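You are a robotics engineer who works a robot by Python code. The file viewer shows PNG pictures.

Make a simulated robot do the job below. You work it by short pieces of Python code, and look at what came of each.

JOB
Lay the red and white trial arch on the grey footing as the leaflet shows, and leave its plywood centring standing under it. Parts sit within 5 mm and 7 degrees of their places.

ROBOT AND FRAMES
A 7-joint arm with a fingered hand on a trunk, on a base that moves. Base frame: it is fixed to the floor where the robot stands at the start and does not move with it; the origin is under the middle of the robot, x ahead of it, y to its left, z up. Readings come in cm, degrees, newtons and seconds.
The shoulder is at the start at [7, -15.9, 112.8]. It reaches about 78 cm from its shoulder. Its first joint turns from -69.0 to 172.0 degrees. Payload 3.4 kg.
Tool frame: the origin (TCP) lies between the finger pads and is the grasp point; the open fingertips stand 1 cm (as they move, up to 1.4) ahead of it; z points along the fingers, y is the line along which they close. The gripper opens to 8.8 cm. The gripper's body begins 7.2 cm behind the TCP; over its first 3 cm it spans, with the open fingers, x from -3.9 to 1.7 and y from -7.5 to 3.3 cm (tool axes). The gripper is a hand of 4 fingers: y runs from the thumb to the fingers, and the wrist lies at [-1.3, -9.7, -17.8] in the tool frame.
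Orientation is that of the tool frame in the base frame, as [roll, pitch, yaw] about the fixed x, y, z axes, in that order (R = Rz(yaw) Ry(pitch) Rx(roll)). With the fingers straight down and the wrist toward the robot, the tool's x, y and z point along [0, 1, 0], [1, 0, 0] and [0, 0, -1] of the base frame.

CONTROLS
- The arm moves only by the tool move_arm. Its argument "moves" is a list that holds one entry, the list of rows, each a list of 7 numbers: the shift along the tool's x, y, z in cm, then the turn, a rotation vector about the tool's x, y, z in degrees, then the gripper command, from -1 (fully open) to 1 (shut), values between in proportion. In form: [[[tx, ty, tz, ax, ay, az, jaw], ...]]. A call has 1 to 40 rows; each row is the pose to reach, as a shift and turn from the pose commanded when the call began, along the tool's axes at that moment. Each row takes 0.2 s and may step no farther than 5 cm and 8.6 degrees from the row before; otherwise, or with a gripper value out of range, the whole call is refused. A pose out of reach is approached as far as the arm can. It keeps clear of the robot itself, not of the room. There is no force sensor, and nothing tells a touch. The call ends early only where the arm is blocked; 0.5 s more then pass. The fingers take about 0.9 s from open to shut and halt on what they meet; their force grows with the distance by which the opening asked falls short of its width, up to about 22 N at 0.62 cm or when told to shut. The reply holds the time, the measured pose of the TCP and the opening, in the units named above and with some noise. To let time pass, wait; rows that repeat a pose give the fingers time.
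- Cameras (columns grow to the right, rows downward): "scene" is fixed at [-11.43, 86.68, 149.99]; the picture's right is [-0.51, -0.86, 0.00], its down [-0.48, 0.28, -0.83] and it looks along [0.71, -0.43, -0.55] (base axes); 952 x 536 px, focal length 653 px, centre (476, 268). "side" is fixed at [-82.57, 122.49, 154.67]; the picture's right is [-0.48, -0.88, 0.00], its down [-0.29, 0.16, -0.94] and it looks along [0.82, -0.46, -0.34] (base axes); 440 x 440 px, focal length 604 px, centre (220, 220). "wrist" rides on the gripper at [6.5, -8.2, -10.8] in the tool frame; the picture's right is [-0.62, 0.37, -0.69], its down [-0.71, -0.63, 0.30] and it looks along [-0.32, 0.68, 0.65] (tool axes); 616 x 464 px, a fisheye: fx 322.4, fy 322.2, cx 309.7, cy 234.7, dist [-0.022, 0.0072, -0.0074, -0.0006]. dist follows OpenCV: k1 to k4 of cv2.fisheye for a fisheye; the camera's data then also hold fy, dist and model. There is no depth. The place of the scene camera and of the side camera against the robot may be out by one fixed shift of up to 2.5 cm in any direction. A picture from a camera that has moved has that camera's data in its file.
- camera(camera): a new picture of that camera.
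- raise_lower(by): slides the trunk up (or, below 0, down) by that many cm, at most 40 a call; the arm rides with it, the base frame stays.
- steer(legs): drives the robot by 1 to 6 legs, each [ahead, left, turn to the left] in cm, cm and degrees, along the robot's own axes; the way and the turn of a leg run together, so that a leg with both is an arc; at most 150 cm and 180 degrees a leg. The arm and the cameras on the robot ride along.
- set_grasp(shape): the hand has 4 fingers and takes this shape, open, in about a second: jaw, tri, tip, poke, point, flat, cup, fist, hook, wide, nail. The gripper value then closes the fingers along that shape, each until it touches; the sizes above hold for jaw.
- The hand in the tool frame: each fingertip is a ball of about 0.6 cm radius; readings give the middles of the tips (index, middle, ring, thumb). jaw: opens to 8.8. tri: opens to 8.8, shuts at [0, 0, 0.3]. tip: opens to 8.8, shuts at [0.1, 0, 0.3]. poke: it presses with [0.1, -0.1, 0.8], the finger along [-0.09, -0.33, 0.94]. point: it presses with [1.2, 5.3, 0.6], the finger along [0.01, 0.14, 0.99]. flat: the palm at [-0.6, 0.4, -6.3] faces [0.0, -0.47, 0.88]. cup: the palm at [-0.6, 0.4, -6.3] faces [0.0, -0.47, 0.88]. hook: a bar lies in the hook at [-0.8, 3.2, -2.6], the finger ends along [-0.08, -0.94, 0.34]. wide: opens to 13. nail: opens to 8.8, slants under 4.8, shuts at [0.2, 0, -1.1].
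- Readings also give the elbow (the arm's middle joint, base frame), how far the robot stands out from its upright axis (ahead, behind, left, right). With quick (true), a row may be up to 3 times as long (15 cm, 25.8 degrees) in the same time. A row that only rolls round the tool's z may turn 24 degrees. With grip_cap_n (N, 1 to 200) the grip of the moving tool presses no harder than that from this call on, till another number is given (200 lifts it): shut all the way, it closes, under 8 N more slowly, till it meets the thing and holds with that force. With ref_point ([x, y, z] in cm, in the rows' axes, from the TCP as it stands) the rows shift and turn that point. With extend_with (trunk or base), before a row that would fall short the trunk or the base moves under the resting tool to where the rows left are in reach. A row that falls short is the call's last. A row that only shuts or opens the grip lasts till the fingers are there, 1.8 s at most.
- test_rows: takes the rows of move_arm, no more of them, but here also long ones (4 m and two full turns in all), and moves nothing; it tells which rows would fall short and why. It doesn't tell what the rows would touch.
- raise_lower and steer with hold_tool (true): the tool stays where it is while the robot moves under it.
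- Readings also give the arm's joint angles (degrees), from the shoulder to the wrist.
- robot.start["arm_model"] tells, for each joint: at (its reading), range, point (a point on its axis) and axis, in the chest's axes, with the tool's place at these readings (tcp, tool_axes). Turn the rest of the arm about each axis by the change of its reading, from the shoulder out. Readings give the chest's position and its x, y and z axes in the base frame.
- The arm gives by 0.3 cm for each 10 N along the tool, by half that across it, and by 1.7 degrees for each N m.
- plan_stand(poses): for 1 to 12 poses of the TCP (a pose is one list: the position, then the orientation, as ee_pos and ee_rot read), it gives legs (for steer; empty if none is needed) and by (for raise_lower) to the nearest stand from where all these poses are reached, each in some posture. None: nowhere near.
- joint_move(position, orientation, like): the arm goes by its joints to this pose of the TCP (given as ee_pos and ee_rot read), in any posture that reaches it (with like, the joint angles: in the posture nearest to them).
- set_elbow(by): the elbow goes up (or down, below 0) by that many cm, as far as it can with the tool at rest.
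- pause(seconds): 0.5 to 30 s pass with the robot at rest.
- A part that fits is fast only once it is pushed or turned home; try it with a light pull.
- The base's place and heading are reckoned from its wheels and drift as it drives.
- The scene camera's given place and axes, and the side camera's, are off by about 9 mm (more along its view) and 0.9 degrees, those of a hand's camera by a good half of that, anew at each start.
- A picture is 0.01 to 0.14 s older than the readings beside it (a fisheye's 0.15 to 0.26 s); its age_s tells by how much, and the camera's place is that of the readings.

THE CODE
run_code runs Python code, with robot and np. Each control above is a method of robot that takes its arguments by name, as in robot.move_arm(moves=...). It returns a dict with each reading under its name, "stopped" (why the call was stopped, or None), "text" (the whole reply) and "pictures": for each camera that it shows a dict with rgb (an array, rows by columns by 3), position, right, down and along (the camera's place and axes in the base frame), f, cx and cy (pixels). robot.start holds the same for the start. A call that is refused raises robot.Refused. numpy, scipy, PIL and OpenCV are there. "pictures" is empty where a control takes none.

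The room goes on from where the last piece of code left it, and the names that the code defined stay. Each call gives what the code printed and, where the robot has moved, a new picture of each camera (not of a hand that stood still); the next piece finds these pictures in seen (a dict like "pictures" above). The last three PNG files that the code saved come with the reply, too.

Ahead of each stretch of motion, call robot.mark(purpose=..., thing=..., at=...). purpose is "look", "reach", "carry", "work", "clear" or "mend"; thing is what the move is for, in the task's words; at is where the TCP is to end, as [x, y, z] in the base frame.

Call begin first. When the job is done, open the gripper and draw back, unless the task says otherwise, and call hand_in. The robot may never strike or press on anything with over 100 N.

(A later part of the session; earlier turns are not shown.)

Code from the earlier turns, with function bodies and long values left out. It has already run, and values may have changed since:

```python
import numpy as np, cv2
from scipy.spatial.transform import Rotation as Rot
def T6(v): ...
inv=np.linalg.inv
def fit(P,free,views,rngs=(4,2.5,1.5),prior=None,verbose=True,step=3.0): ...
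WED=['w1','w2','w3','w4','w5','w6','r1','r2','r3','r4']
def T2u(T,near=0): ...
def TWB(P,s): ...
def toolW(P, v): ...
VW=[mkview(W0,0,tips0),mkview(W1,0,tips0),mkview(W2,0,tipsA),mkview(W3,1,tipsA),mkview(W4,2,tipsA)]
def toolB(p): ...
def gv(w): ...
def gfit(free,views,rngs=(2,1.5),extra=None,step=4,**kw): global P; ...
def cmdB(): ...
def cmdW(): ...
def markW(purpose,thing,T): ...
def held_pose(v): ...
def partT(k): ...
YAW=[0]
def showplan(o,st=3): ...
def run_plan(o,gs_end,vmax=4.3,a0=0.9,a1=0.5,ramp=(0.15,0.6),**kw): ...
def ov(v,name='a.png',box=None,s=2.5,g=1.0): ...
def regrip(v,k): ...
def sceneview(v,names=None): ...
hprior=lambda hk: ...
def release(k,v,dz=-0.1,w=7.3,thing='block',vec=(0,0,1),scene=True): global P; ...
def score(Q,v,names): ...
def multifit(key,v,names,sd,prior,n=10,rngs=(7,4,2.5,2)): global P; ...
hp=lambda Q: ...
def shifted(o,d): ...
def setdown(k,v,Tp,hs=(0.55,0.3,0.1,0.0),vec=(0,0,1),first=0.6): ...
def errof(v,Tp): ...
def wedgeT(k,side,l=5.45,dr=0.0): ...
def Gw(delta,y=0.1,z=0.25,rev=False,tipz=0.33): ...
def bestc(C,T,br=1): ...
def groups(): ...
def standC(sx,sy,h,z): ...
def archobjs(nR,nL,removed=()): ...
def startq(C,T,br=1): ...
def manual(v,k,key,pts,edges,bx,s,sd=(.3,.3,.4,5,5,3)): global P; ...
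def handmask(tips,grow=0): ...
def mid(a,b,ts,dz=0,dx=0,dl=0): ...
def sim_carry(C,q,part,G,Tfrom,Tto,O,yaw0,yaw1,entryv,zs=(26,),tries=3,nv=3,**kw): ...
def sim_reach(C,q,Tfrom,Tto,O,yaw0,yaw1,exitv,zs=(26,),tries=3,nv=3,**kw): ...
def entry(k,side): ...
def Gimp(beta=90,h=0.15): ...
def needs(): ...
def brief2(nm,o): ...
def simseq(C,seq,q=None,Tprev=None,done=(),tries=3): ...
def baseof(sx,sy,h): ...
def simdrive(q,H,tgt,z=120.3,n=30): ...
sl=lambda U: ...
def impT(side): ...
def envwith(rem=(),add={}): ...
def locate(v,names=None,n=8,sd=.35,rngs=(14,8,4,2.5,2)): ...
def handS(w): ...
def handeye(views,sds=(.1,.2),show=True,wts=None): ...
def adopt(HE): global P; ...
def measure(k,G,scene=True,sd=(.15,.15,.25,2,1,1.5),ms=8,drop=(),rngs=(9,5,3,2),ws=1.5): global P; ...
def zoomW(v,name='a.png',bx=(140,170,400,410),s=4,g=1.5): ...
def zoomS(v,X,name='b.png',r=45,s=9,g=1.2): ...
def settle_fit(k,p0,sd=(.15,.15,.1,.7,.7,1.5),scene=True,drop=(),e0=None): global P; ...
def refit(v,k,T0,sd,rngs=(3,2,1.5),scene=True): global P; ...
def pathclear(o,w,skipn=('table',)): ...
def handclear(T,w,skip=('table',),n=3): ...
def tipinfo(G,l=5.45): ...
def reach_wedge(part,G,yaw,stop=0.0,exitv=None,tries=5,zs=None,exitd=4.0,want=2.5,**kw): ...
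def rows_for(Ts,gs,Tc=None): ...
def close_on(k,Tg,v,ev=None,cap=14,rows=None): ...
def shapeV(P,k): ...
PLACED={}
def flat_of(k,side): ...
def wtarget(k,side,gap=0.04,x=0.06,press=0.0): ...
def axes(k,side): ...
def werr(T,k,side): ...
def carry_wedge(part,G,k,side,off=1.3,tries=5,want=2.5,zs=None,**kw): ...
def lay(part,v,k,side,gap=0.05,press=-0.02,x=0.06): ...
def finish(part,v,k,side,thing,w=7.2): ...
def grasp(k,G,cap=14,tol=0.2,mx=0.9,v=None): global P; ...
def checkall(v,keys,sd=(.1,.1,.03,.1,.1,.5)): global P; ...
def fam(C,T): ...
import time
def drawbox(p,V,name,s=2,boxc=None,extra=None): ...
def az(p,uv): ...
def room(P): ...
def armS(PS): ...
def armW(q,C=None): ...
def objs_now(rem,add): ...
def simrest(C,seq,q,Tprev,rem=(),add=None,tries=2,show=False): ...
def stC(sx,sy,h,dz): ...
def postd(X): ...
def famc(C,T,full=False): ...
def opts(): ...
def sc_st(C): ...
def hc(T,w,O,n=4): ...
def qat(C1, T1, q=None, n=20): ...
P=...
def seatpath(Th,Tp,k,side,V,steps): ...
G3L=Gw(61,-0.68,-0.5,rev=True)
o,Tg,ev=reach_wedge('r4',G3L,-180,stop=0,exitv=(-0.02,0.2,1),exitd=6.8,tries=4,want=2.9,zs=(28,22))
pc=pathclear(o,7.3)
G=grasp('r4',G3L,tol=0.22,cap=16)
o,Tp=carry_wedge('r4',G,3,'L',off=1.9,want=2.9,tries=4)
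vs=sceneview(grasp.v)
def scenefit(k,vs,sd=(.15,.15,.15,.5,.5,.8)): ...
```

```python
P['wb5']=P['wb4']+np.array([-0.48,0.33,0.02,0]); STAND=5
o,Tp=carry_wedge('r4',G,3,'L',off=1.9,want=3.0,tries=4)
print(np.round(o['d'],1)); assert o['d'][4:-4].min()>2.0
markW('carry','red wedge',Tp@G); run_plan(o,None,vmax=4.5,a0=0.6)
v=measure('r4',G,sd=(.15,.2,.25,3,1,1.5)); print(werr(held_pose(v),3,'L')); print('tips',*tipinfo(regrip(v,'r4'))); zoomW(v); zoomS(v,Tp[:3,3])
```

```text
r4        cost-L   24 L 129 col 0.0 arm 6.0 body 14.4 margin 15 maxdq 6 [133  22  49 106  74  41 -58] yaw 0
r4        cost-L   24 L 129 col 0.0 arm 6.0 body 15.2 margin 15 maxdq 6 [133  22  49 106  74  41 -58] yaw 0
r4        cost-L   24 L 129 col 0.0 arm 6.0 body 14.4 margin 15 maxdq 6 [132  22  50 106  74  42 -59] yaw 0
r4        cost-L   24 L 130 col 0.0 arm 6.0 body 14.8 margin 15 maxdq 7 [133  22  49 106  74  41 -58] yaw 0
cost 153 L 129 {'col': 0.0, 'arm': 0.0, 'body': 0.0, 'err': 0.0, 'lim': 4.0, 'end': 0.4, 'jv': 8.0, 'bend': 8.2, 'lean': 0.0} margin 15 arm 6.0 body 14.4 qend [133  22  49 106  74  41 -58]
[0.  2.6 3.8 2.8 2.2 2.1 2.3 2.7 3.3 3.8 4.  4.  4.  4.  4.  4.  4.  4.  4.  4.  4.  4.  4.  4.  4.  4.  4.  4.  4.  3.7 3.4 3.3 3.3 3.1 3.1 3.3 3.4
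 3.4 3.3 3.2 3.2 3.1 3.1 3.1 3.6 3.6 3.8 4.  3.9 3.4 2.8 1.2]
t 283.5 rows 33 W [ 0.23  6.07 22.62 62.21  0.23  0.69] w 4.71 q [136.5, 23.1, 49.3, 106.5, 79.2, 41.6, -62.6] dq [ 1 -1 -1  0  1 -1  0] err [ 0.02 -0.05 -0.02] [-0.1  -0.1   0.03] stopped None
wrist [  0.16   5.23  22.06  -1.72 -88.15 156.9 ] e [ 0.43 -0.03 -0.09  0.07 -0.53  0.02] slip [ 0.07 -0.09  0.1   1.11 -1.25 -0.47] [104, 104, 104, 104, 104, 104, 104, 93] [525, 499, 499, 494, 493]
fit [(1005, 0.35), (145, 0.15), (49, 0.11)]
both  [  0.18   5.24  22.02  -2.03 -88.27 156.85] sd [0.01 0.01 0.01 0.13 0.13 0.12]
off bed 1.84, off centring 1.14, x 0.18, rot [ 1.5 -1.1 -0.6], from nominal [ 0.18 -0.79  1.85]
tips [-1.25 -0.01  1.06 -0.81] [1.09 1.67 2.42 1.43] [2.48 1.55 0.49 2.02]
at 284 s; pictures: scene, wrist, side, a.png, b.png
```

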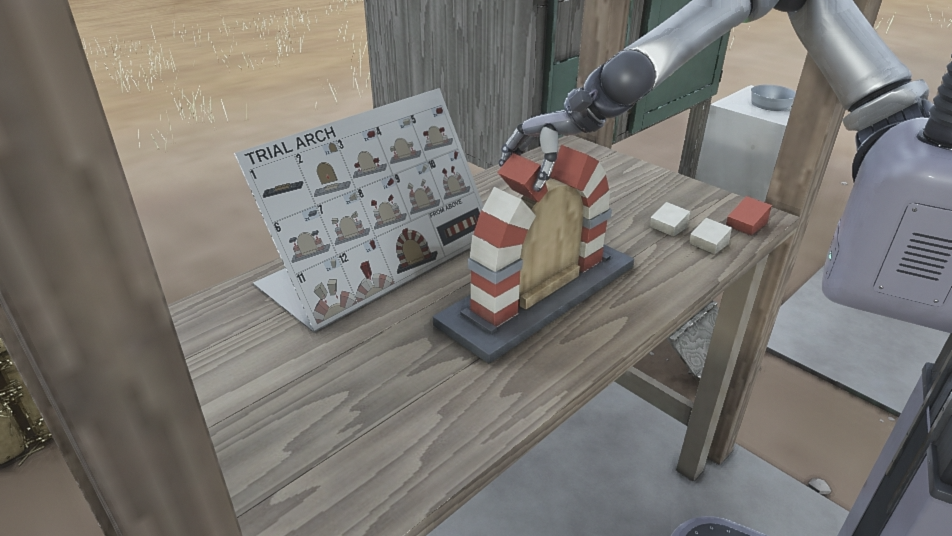

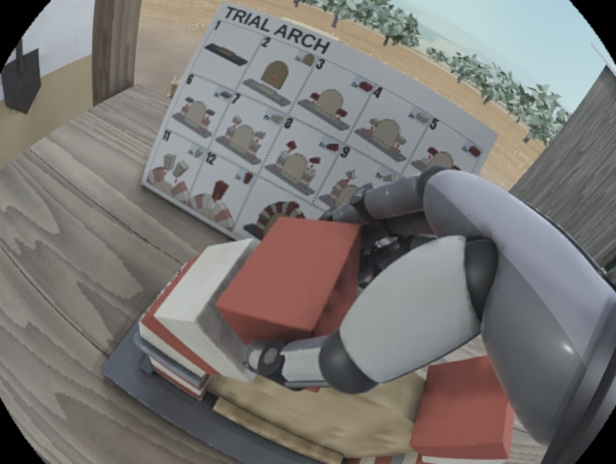

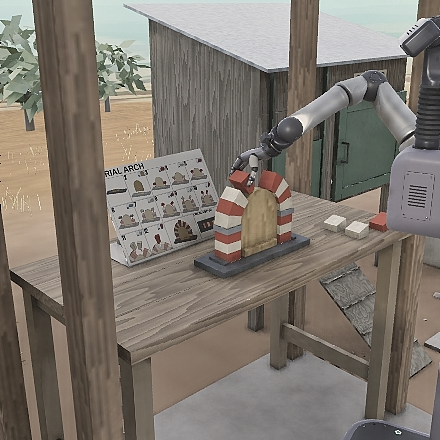

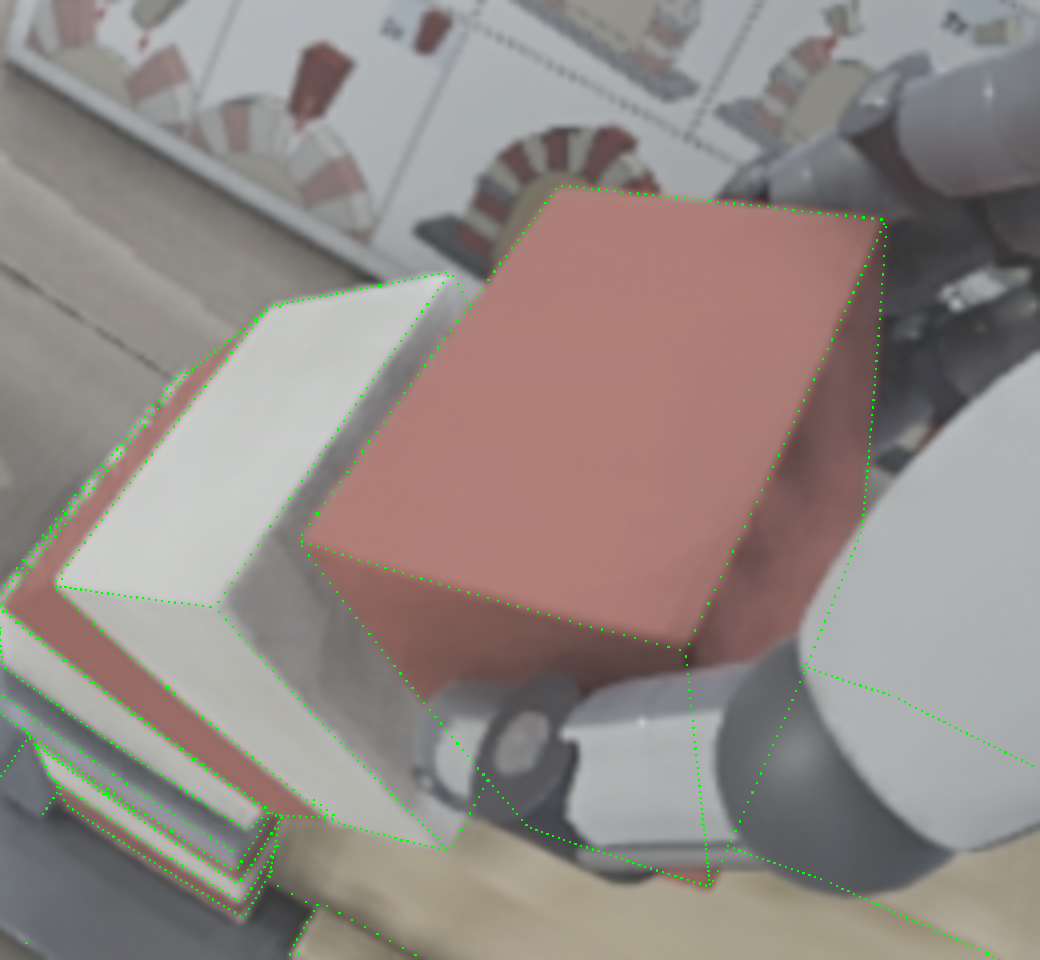

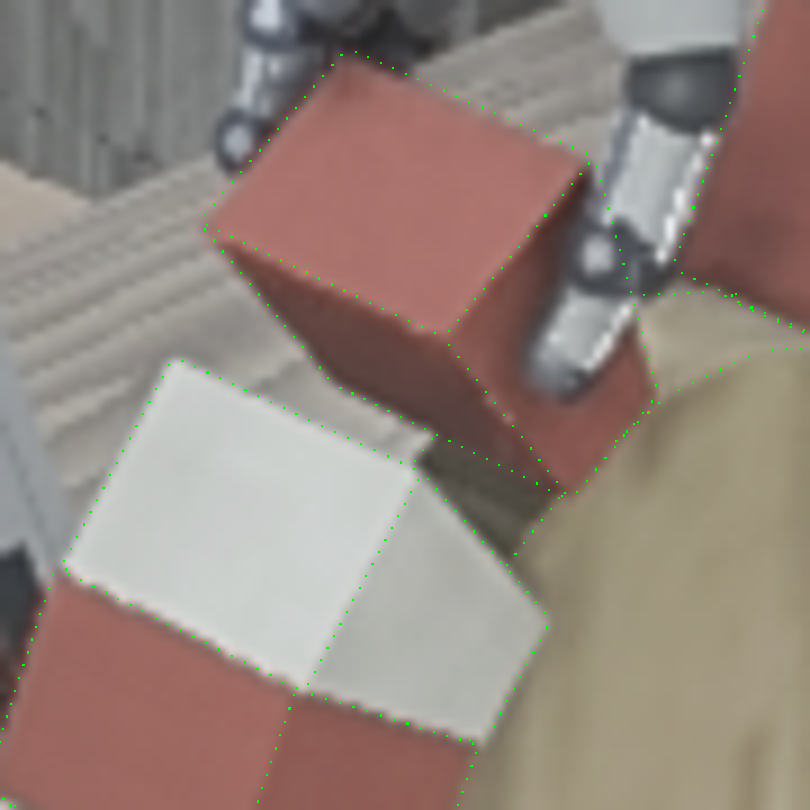

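```python
G,Tp=lay('r4',v,3,'L',gap=0.0,x=0.02,press=0.04)
v=measure('r4',G,sd=(.08,.08,.1,1.2,.8,1),ms=3,rngs=(4,2.5,2)); print(werr(held_pose(v),3,'L')); zoomW(v); zoomS(v,Tp[:3,3])
```

```text
t 285.1 rows 6 W [ 0.02  6.76 20.81 63.2   0.89 -0.45] w 4.71 q [134.2, 21.1, 49.0, 105.2, 78.9, 41.1, -62.3] dq [0 0 0 0 0 0 1] err [ 0.03 -0.14  0.1 ] [-0.33  0.1   0.14] stopped None
wrist [   0.02    6.03   20.06    0.55   86.43 -157.57] e [ 0.25  0.11  0.08  0.63 -0.47 -0.1 ] slip [-0.01  0.   -0.03 -0.35 -0.13  0.18] [100, 99, 89] [522, 519, 519, 518, 513]
fit [(1060, 0.4), (144, 0.21), (25, 0.26)]
both  [   0.02    6.03   20.07    0.35   86.4  -157.71] sd [0.01 0.01 0.01 0.14 0.13 0.13]
off bed -0.05, off centring -0.08, x 0.02, rot [ 0.2 -0.3  0. ], from nominal [ 0.02  0.01 -0.11]
at 285 s; pictures: scene, wrist, side, a.png, b.png
```

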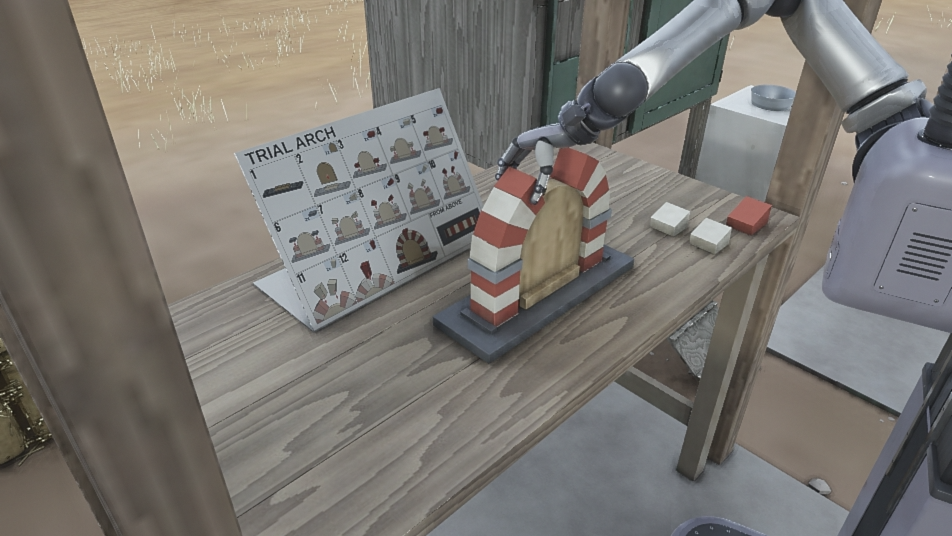

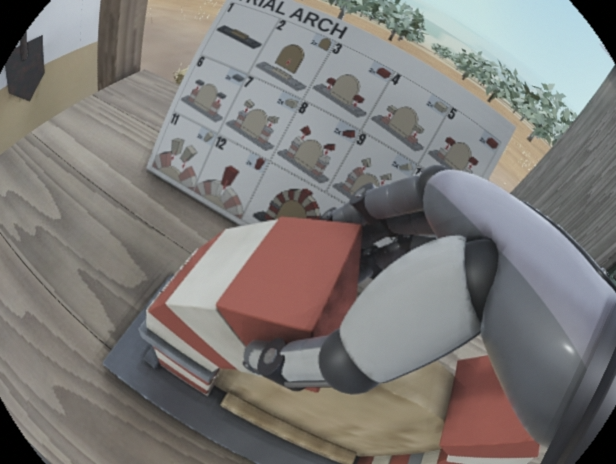

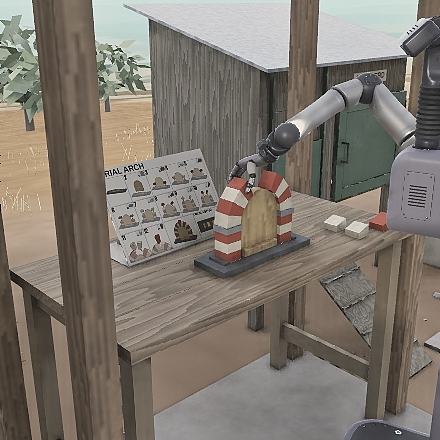

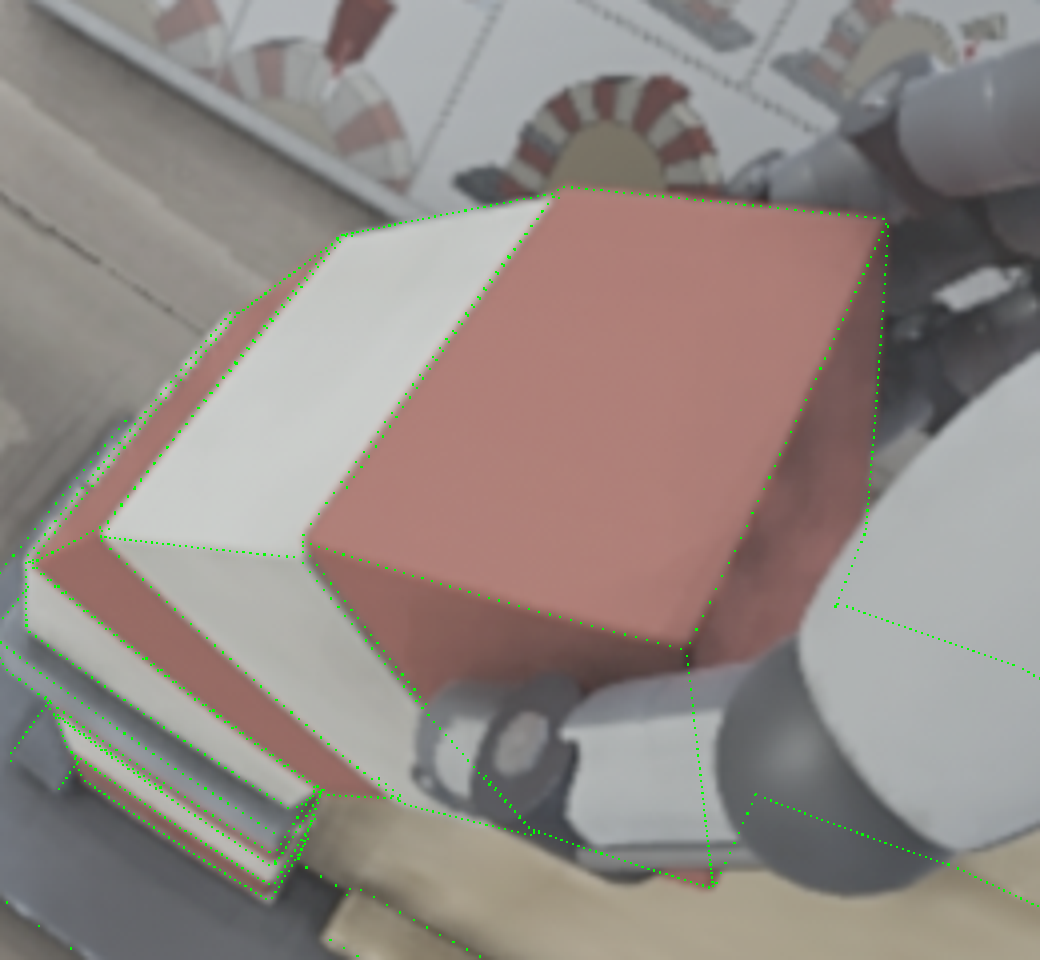

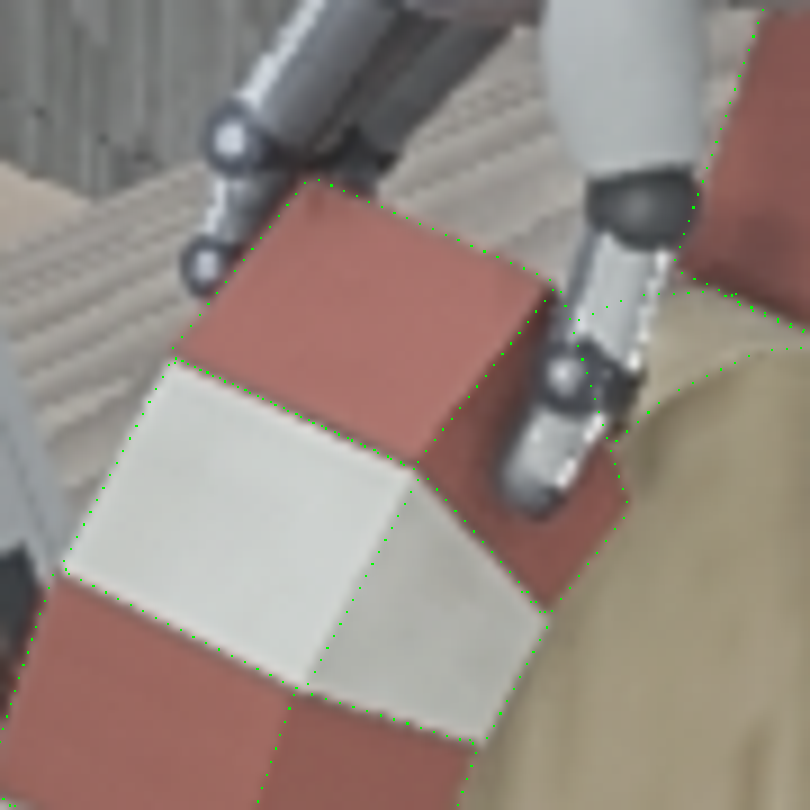

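```python
v=finish('r4',v,3,'L','red wedge'); checkall(v,['r4','w4','r2','r3','w1','cen'],sd=(.15,.15,.15,.3,.3,.8))
ov(v,'c.png',s=2,g=1.2)
```

```text
t 286.3 rows 1 W [ 0.14  6.79 20.61 63.27  0.95 -0.58] w 7.23 q [134.1, 21.0, 49.0, 105.1, 79.0, 41.0, -62.4] dq [0 0 0 0 0 0 0] err [ 0.02 -0.02  0.23] [ 0.06 -0.5   0.51] stopped None
fit [(1096, 0.41), (156, 0.23), (39, 0.13)]
placed r4 [  -0.06    5.97   19.96    0.74   86.25 -157.67] moved [-0.08 -0.26 -0.03] [-0.08 -0.07 -0.1 ] e [ 0.22  0.03 -0.07  0.19 -0.46  0.06]
tool [ 0.15  6.7  20.7  62.87  1.24 -0.64]
free : off bed -0.07, off centring -0.20, x -0.06, rot [ 0.1 -0.5  0. ], from nominal [-0.06 -0.05 -0.21]
fit [(1039, 0.35), (145, 0.26), (37, 0.11)]
tied : off bed -0.06, off centring -0.20, x -0.05, rot [ 0.  -0.4  0.1], from nominal [-0.05 -0.06 -0.21]
{'r4': array([-0.  , -0.01,  0.01]), 'w4': array([ 0.01, -0.01, -0.03]), 'r2': array([0.  , 0.01, 0.03]), 'r3': array([ 0.03, -0.08, -0.11]), 'w1': array([-0.11,  0.11,  0.11]), 'cen': array([-0.07,  0.1 ,  0.06])}
at 286 s; pictures: scene, wrist, side, a.png, b.png, c.png
```

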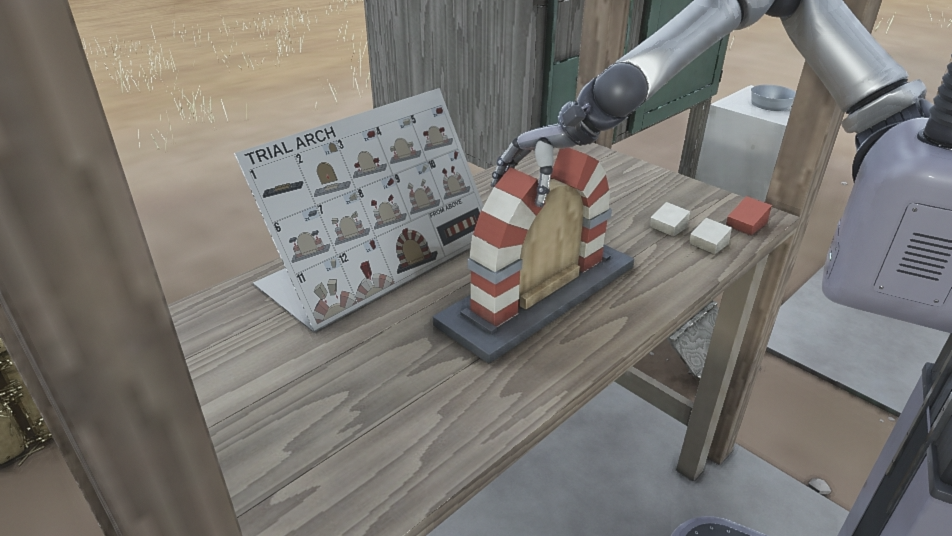

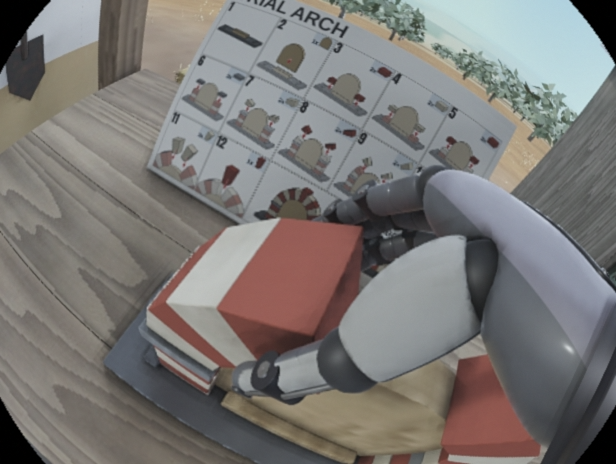

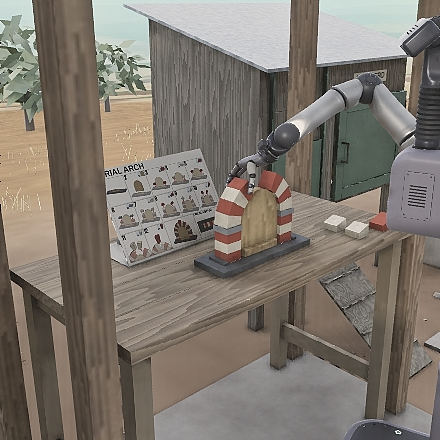

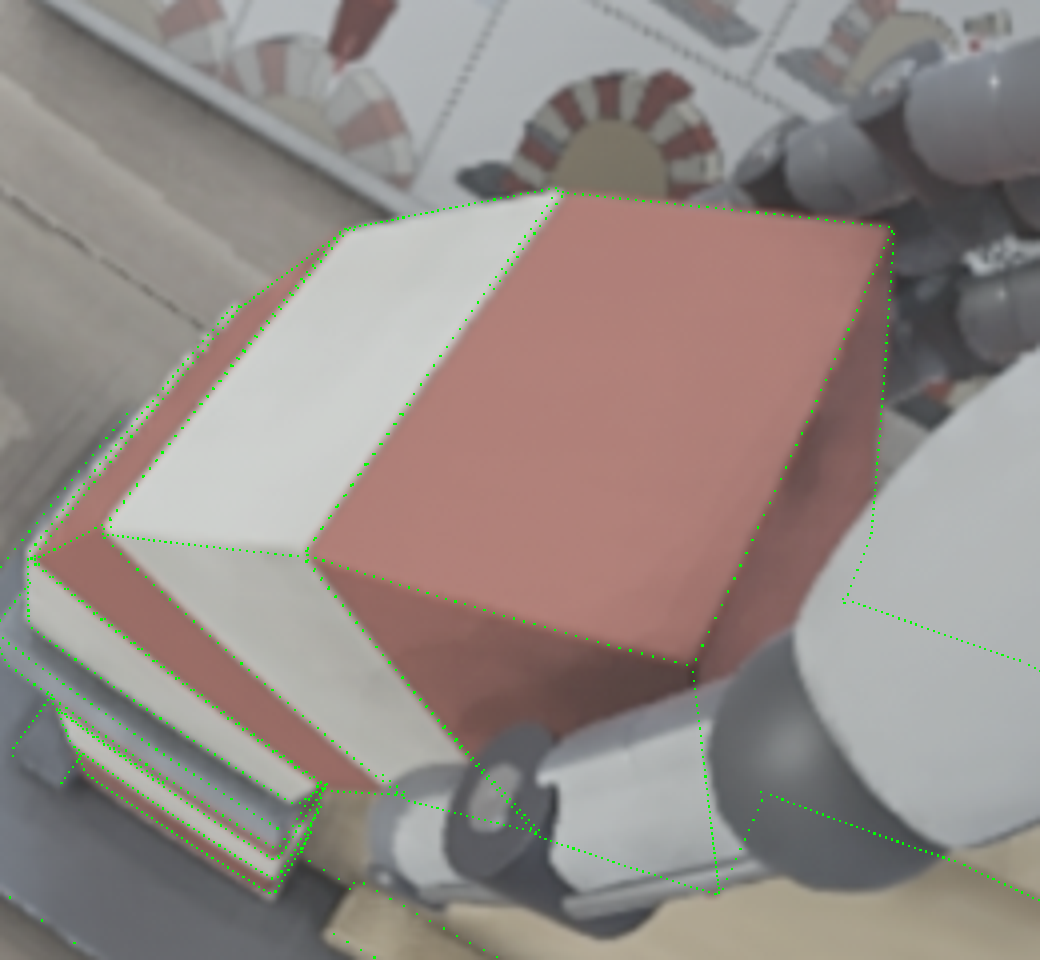

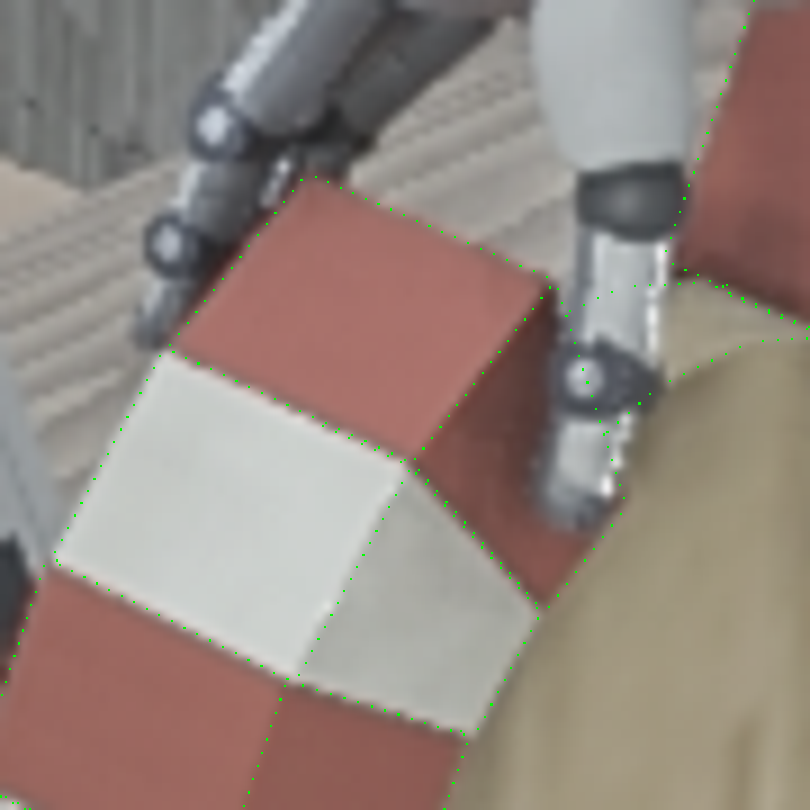

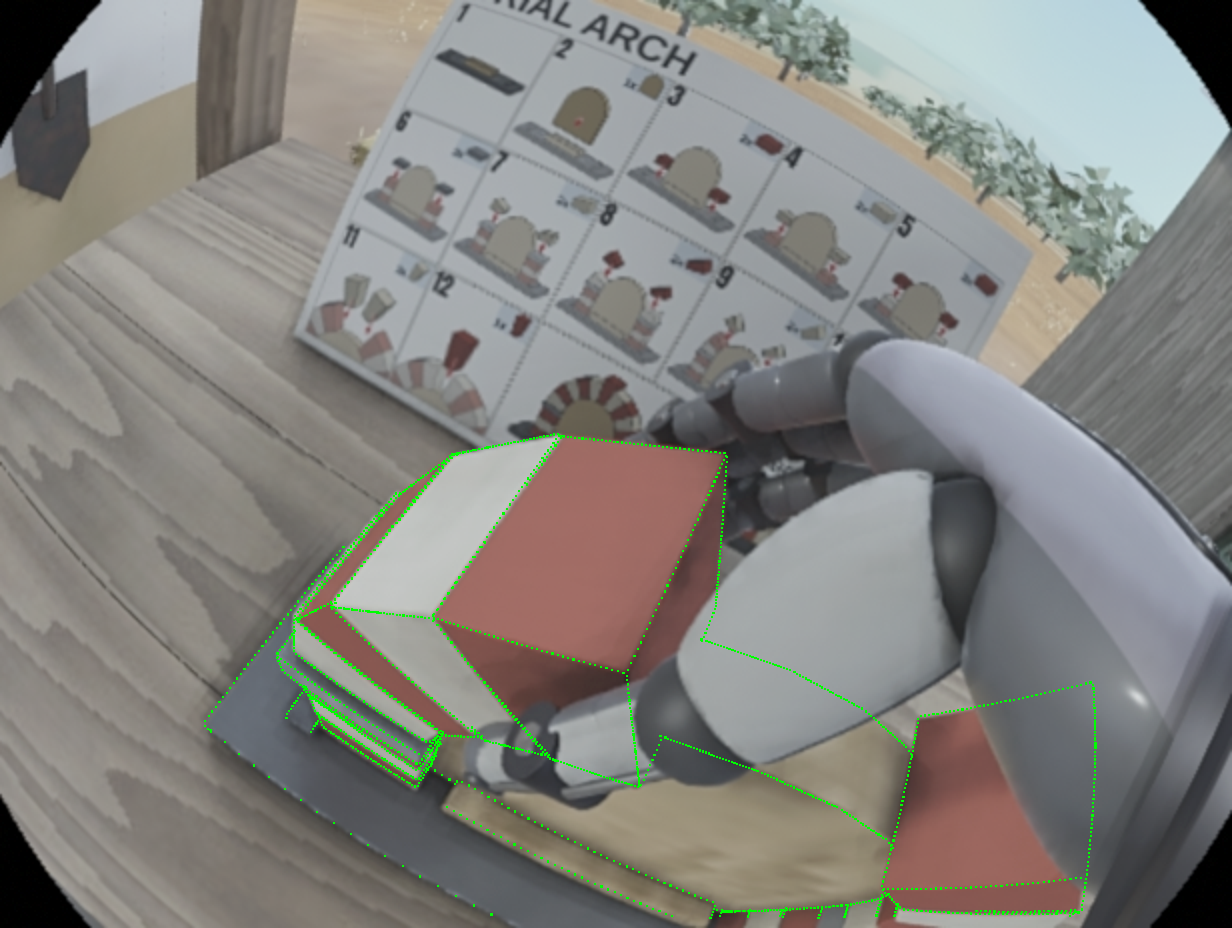

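```python
Pbak={k:np.copy(x) for k,x in P.items()}
def vsel(v_):
    nm=[n for n in v_['names'] if not n.startswith('sq') and n!='leaf' and not (v_['held'] and n==v_['held'][0]) and n not in ('w5','w6','key') and not (n in WED and v_['state'][n]==n)]
    return dict(v_,names=nm,mask=v_['mask'])
sel=[x for x in VW if x['ek'] in ('e76','e79','e81','e84','e86','e87','e88','e91','e93','e96','e98')]
print([(x['ek'],x['held'][0] if x['held'] else None) for x in sel])
def ssel(v_): 
    vs=v_['vs']; return dict(vs,names=vsel(v_)['names'],w=1.5)
views=[vsel(x) for x in sel]+[ssel(grasp.v),ssel(v)]
keys=['w2@','w3@','r1@','r2@','w1@','w4@','r3@','r4@','cen@','g1@','g2@','p1@','p2@','wed','cenR','cS']
def mkex(keys,P0):
    def ex(Q):
        r=[]
        for k in keys:
            if k.endswith('@'):
                D=inv(T6(P0[k]))@T6(Q[k]); r.append(np.r_[D[:3,3]/0.25,Rot.from_matrix(D[:3,:3]).as_rotvec(degrees=True)/0.6]*0.5)
            elif k=='cS': r.append((Q[k]-P0[k])*0.5/np.array([.1,.1,.1,.05,.05,.05]))
            else: r.append((Q[k]-P0[k])*0.5/0.1)
        return np.concatenate(r)
    return ex
t0=time.time(); gfit(keys,views,rngs=(2.5,2),step=3,extra=mkex(keys,Pbak)); print(time.time()-t0)
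for k in keys: print(k,np.round(P[k],2),np.round((P[k]-Pbak[k])[:3],2))
for (k,s),part in sorted(PLACED.items()): print(k,s,part,np.round(partT(part)[:3,3]-wedgeT(k,s)[:3,3],2),np.round(Rot.from_matrix(partT(part)[:3,:3]@wedgeT(k,s)[:3,:3].T).as_rotvec(degrees=True),1))
```

```text
[('e76', None), ('e79', 'w4'), ('e81', None), ('e84', 'w1'), ('e86', None), ('e87', None), ('e88', None), ('e91', 'r3'), ('e93', None), ('e96', 'r4'), ('e98', None)]
fit [(902, 0.22), (753, 0.16), (874, 0.19), (781, 0.25), (794, 0.24), (626, 0.19), (662, 0.19), (789, 0.23), (798, 0.24), (721, 0.2), (894, 0.24), (650, 0.17), (630, 0.17)]
128.3739697933197
w2@ [ -0.08 -10.98  12.46  -7.93   0.89  -1.64] [-0.04  0.05  0.1 ]
w3@ [  0.02  11.15  12.42  -0.8  -14.28 179.44] [-0.07  0.09  0.07]
r1@ [  0.04 -10.11  15.44 -24.28   0.75  -0.7 ] [-0.03  0.1   0.09]
r2@ [ -0.03  10.17  15.43  -0.57 -38.59 175.81] [-0.09  0.11  0.09]
w1@ [ -0.13  -8.4   18.11 -40.85   0.26  -0.13] [-0.08  0.14  0.09]
w4@ [ -0.16   8.49  18.07  -0.73 -63.32 169.18] [-0.1   0.13  0.08]
r3@ [ -0.24  -6.08  20.18 -57.45  -0.17  -0.47] [-0.13  0.2   0.05]
r4@ [ -0.19   6.12  20.09  -0.96 -85.88 158.28] [-0.14  0.15  0.13]
cen@ [ 0.03 -0.02  0.07 -0.22 -0.22 -0.35] [-0.01  0.    0.07]
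g1@ [ -0.14 -11.43   9.97   1.11   0.28  89.64] [0.   0.08 0.07]
g2@ [-0.19 11.55  9.96  0.2   0.78  0.06] [-0.02  0.06  0.06]
p1@ [ -0.08  11.27   7.62   0.2    0.72 -91.03] [-0.01  0.02  0.12]
p2@ [ -0.06 -11.25   7.63  -1.08   0.32   1.06] [-0.04  0.1   0.13]
wed [5.4  2.38 5.46] [-0.06 -0.04 -0.04]
cenR [8.44 8.46 8.47 8.48 8.5 ] [-0.04 -0.04 -0.02]
cS [-0.28 -0.7  -0.08 -0.4   0.15 -0.08] [0.02 0.04 0.07]
0 L w3 [0.02 0.13 0.04] [ 0.9 -0.5 -0. ]
0 R w2 [-0.08  0.04  0.07] [ 0.2  0.8 -1.7]
1 L r2 [-0.03  0.04 -0.  ] [ 0.2 -0.4 -0.1]
1 R r1 [0.04 0.02 0.01] [ 0.3  0.6 -0.8]
2 L w4 [-0.16  0.08 -0.02] [ 0.1 -0.7  0.4]
2 R w1 [-0.13  0.02  0.02] [ 0.1  0.2 -0.2]
3 L r4 [-0.19  0.1  -0.08] [-0.3 -0.6 -0.2]
3 R r3 [-0.24 -0.05  0.01] [-0.2 -0.4 -0.3]
at 286 s; pictures: none, as the robot has not moved
```

```python
G4L=Gw(55,-0.8,-0.5,rev=True); print(tipinfo(G4L),T2u(partT('w6')@G4L),T2u(wedgeT(4,'L')@G4L),handclear(wedgeT(4,'L')@G4L,5.5,n=4))
YAW[0]=T2u(cmdW())[4]
o,Tg,ev=reach_wedge('w6',G4L,-180,stop=0,exitv=(-0.02,-0.1,1),exitd=6.2,tries=5,want=3.0,zs=(29,23))
if o is not None: showplan(o,3); print(np.round(o['da'],1)); pc=pathclear(o,7.3); print(pc)
```

```text
(array([-1.23, -0.05,  0.95, -0.82]), array([1.02, 1.7 , 2.54, 1.25]), array([2.55, 1.53, 0.4 , 2.2 ])) [ -12.05  -37.41   -0.52  116.82 -179.83   -0.  ] [ 0.    3.64 22.37 51.36  0.   -0.  ] [(0, 0.5, 'r4'), (12, 0.5, 'r4'), (4, 1.0, 'r4'), (8, 1.22, 'cen')]
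w6        cost-L   29 L 131 col 0.0 arm 6.0 body 13.7 margin 12 maxdq 10 [141  72  -2  93 139  80  -3] yaw -179
w6        cost-L   31 L 129 col 0.0 arm 5.9 body 11.8 margin 11 maxdq 10 [141  72  -2  93 139  81  -3] yaw -179
w6        cost-L   31 L 129 col 0.0 arm 5.9 body 12.2 margin 11 maxdq 10 [141  72  -2  93 138  81  -2] yaw -179
w6        cost-L   31 L 130 col 0.0 arm 5.8 body 11.8 margin 11 maxdq 10 [141  73  -1  93 138  81  -2] yaw -179
w6        cost-L   29 L 132 col 0.0 arm 5.9 body 13.9 margin 11 maxdq 10 [141  72  -2  93 139  80  -3] yaw -179
cost 160 L 131 {'col': 0.0, 'arm': 0.0, 'body': 0.0, 'err': 0.0, 'lim': 4.1, 'end': 2.7, 'jv': 8.1, 'bend': 10.4, 'lean': 0.0} margin 12 arm 6.0 body 13.7 qend [141  72  -2  93 139  80  -3]
[ 0.1  6.9 20.7 63.6  0.9 -0.5] 0.5 [134  20  48 104  79  41 -62]
[ 0.4  5.2 26.6 64.7 -2.7 -1. ] 2.0 [140  23  51 102  91  48 -72]
[  1.5   1.7  27.9  67.9 -13.7  -2.5] 4.0 [143  23  50 101  96  56 -69]
[  2.6  -1.9  28.6  71.2 -24.8  -4. ] 3.8 [145  23  48  99 100  64 -67]
[  3.4  -5.5  28.6  74.4 -36.   -5.3] 4.0 [146  23  45  96 103  71 -63]
[  3.8  -9.3  27.7  77.6 -47.1  -6.5] 3.2 [146  24  42  95 106  77 -59]
[  3.9 -13.   26.1  80.7 -57.9  -7.4] 3.2 [146  25  38  95 108  81 -54]
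[  3.5 -16.3  23.8  83.6 -69.   -7.9] 3.0 [145  26  34  96 110  84 -48]
[  2.7 -19.2  21.2  86.3 -80.2  -8.1] 3.3 [144  28  31  96 113  85 -41]
[  1.7 -21.6  18.2  88.9 -91.4  -8. ] 4.0 [142  29  28  97 116  86 -34]
[   0.4  -23.8   15.4   91.6 -102.7   -7.5] 4.0 [139  31  25  97 119  87 -27]
[  -1.2  -26.    13.1   94.8 -114.1   -6.8] 4.0 [138  34  22  96 123  87 -21]
[  -2.9  -28.3   11.2   98.3 -125.6   -5.8] 4.0 [137  38  18  96 127  88 -16]
[  -4.7  -30.5    9.7  102.  -137.1   -4.7] 4.0 [137  43  15  96 131  88 -12]
[  -6.7  -32.7    8.4  106.  -148.6   -3.5] 4.0 [139  50  10  96 134  88  -8]
[  -8.7  -34.9    7.1  109.9 -160.    -2.2] 4.0 [143  57   4  96 137  88  -5]
[ -10.6  -37.     5.6  113.9 -171.5   -0.9] 2.3 [151  65  -4  96 138  88  -2]
[ -12.   -38.     1.9  116.8 -179.8    0. ] 0.9 [151  70 -10  95 140  83  -3]
[ -12.1  -37.4   -0.5  116.8 -179.8    0. ] 0.0 [141  72  -2  93 139  80  -3]
[6. 6. 6. 6. 6. 6. 6. 6. 6. 6. 6. 6. 6. 6. 6. 6. 6. 6. 6. 6. 6. 6. 6. 6. 6. 6. 6. 6. 6. 6. 6. 6. 6. 6. 6. 6. 6. 6. 6. 6. 6. 6. 6. 6. 6. 6. 6. 6. 6.
 6. 6. 6. 6.]
[(0.5, 'r4', 13), (0.5, 'r4', 12), (1.4, 'r4', 4), (2.0, 'r4', 12), (2.6, 'r4', 12), (3.3, 'r4', 12), (4.0, '', 0), (4.0, '', 0), (3.9, 'r3', 8), (3.8, 'r3', 8), (4.0, '', 0), (4.0, '', 0), (4.0, '', 0), (4.0, '', 0), (3.5, 'r3', 12), (3.2, 'r3', 12), (3.1, 'r3', 12), (3.2, 'r3', 12), (3.2, 'r3', 12), (3.2, 'w1', 12), (3.1, 'w1', 12), (3.1, 'r3', 12), (3.3, 'r3', 12), (3.4, 'r1', 12), (3.4, 'r1', 12), (3.6, 'w1', 12), (4.0, 'r1', 12), (4.0, '', 0), (4.0, '', 0), (4.0, '', 0), (4.0, '', 0), (4.0, '', 0), (4.0, '', 0), (4.0, '', 0), (4.0, '', 0), (4.0, '', 0), (4.0, '', 0), (4.0, '', 0), (4.0, '', 0), (4.0, '', 0), (4.0, '', 0), (4.0, '', 0), (4.0, '', 0), (4.0, '', 0), (4.0, '', 0), (4.0, '', 0), (3.5, 'w6', 0),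 (2.9, 'w6', 0), (2.3, 'w6', 0), (1.7, 'w6', 0), (1.3, 'w6', 0), (0.8, 'w6', 0), (0.5, 'w6', 2)]
at 286 s; pictures: scene, wrist, side
```

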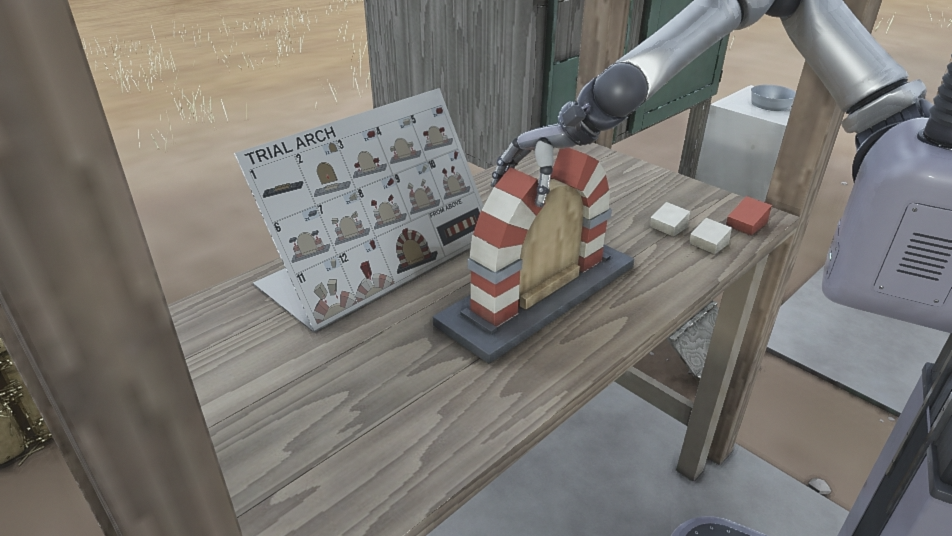

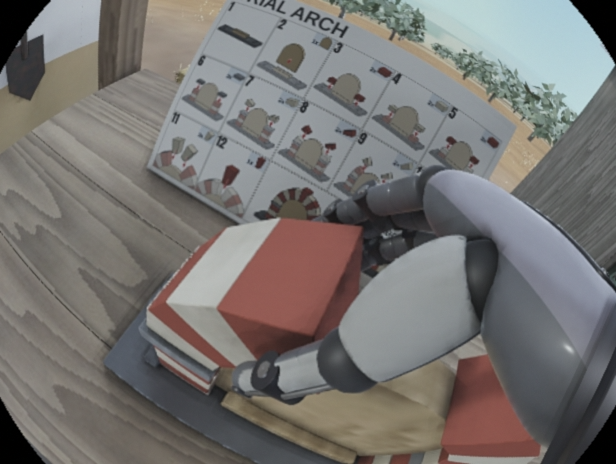

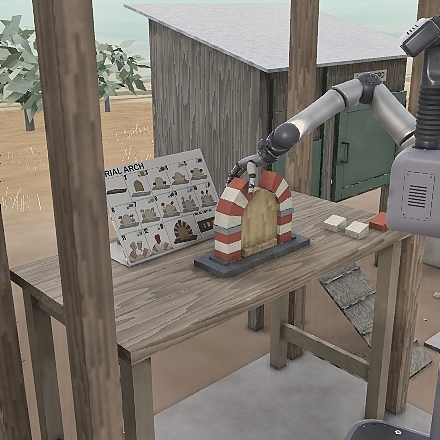

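```python
markW('reach','white wedge',Tg); run_plan(shifted(o,(0.1,0,0.05)),gv(7.4),vmax=4.5)
G=grasp('w6',G4L,tol=0.22,cap=16)
o,Tp=carry_wedge('w6',G,4,'L',off=1.9,want=3.0,tries=4,zs=(29,23))
if o is not None: showplan(o,3); print(np.round(o['d'],1),o['da'].min())
```

```text
t 293.1 rows 32 W [ -12.06  -37.48   -0.43  116.98 -179.8     0.12] w 7.38 q [141.3, 73.6, -0.6, 93.6, 138.2, 82.0, -2.1] dq [ 0  1  1  0 -1  1  1] err [ 0.04  0.11 -0.07] [-0.11 -0.16  0.03] stopped None
e [ 0.13 -0.08  0.02  0.4   0.08  0.33] [194, 194, 194, 194]
trim [ 0.2   0.15 -0.2 ]
t 295.0 rows 2 W [ -11.86  -37.45   -0.64  116.94 -179.85    0.02] w 4.88 q [139.2, 73.1, 1.0, 93.2, 138.7, 81.5, -2.3] dq [0 0 0 0 0 0 0] err [ 0.09 -0.19  0.08] [ 0.52 -0.28  0.03] stopped None
held: slip [-0.25  0.17 -0.18  0.38 -0.63  0.53] [67, 67, 67, 67, 67, 67, 56, 47] tips [[0.45, 2.99, 0.31], [-0.9, 2.98, 0.4], [-2.33, 3.04, -0.01], [0.02, -3.19, 0.27]] w 4.88
tips y/below/above [-1.1   0.08  1.07 -0.6 ] [0.8  1.48 2.33 1.04] [2.73 1.71 0.58 2.35]
w6        cost-L   24 L 127 col 0.0 arm 5.7 body 15.2 margin 18 maxdq 10 [129  36  53 114  62  39 -53] yaw 0
w6        cost-L   23 L 128 col 0.0 arm 5.7 body 16.0 margin 18 maxdq 11 [133  34  49 114  62  36 -50] yaw 0
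w6        cost-L   25 L 126 col 0.0 arm 5.7 body 14.8 margin 18 maxdq 11 [128  37  55 114  61  40 -53] yaw 0
w6        cost-L   26 L 127 col 0.0 arm 5.7 body 13.9 margin 18 maxdq 11 [128  37  55 114  61  41 -54] yaw 0
cost 151 L 127 {'col': 0.0, 'arm': 0.0, 'body': 0.0, 'err': 0.0, 'lim': 4.5, 'end': 0.5, 'jv': 8.7, 'bend': 6.6, 'lean': 0.0} margin 18 arm 5.7 body 15.2 qend [129  36  53 114  62  39 -53]
[ -11.8  -37.3   -0.7  116.8 -179.8    0. ] -0.1 [138  72   1  92 138  81  -2]
[ -11.   -36.3    4.2  114.8 -173.7   -0.7] 2.4 [148  69   0  97 137  87   0]
[  -9.5  -34.3    5.9  110.9 -162.3   -2.2] 3.9 [141  61   7  98 135  88  -2]
[  -8.   -32.4    7.4  107.1 -150.7   -3.6] 4.0 [139  54  12  99 133  88  -5]
[  -6.5  -30.4    8.9  103.2 -139.1   -5.1] 4.0 [137  48  16 100 129  88  -8]
[  -5.   -28.5   10.4   99.3 -127.5   -6.3] 4.0 [138  43  20 101 125  88 -11]
[  -3.7  -26.4   12.3   95.4 -116.    -7.4] 4.0 [139  39  23 103 121  87 -15]
[  -2.4  -24.3   14.4   91.6 -104.7   -7.9] 4.0 [141  36  26 104 117  87 -20]
[ -1.5 -22.1  17.2  87.8 -93.8  -7.8] 4.0 [144  33  29 105 114  87 -25]
[ -0.8 -19.7  20.1  84.  -83.   -7. ] 4.0 [147  31  32 107 110  86 -30]
[ -0.4 -17.3  22.7  80.1 -72.   -6.2] 3.3 [149  30  35 109 107  84 -35]
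[  0.  -14.7  25.   76.1 -61.   -5.4] 3.2 [151  31  39 110 102  82 -40]
[  0.3 -12.2  27.2  72.  -49.8  -4.5] 3.1 [151  33  44 111  97  79 -46]
[  0.6  -9.5  29.1  67.9 -38.6  -3.7] 3.5 [150  36  48 112  93  75 -52]
[  0.8  -6.8  30.4  63.6 -27.3  -2.7] 3.4 [148  39  52 113  89  68 -58]
[  0.8  -3.9  30.4  59.  -16.   -1.5] 3.1 [145  41  54 113  85  59 -63]
[ 0.5 -0.9 28.  54.4 -5.7 -0.1] 2.6 [140  42  53 115  78  48 -64]
[ 0.3  2.8 23.7 51.6  0.4  0.7] 1.2 [132  39  53 115  65  40 -57]
[ 0.3  2.8 23.7 51.6  0.4  0.7] 1.2 [132  39  53 115  65  40 -57]
[-0.1  1.7  2.2  2.4  2.6  3.1  3.9  4.   4.   4.   4.   4.   4.   4.   4.   4.   4.   4.   4.   4.   4.   4.   4.   4.   4.   4.   4.   4.   3.8
  3.6  3.3  3.2  3.3  3.2  3.   3.   3.1  3.3  3.4  3.5  3.5  3.4  3.4  3.4  3.3  3.1  3.2  2.6  2.6  3.3  2.8  1.2] 5.71614
at 295 s; pictures: scene, wrist, side, b.png, a.png
```

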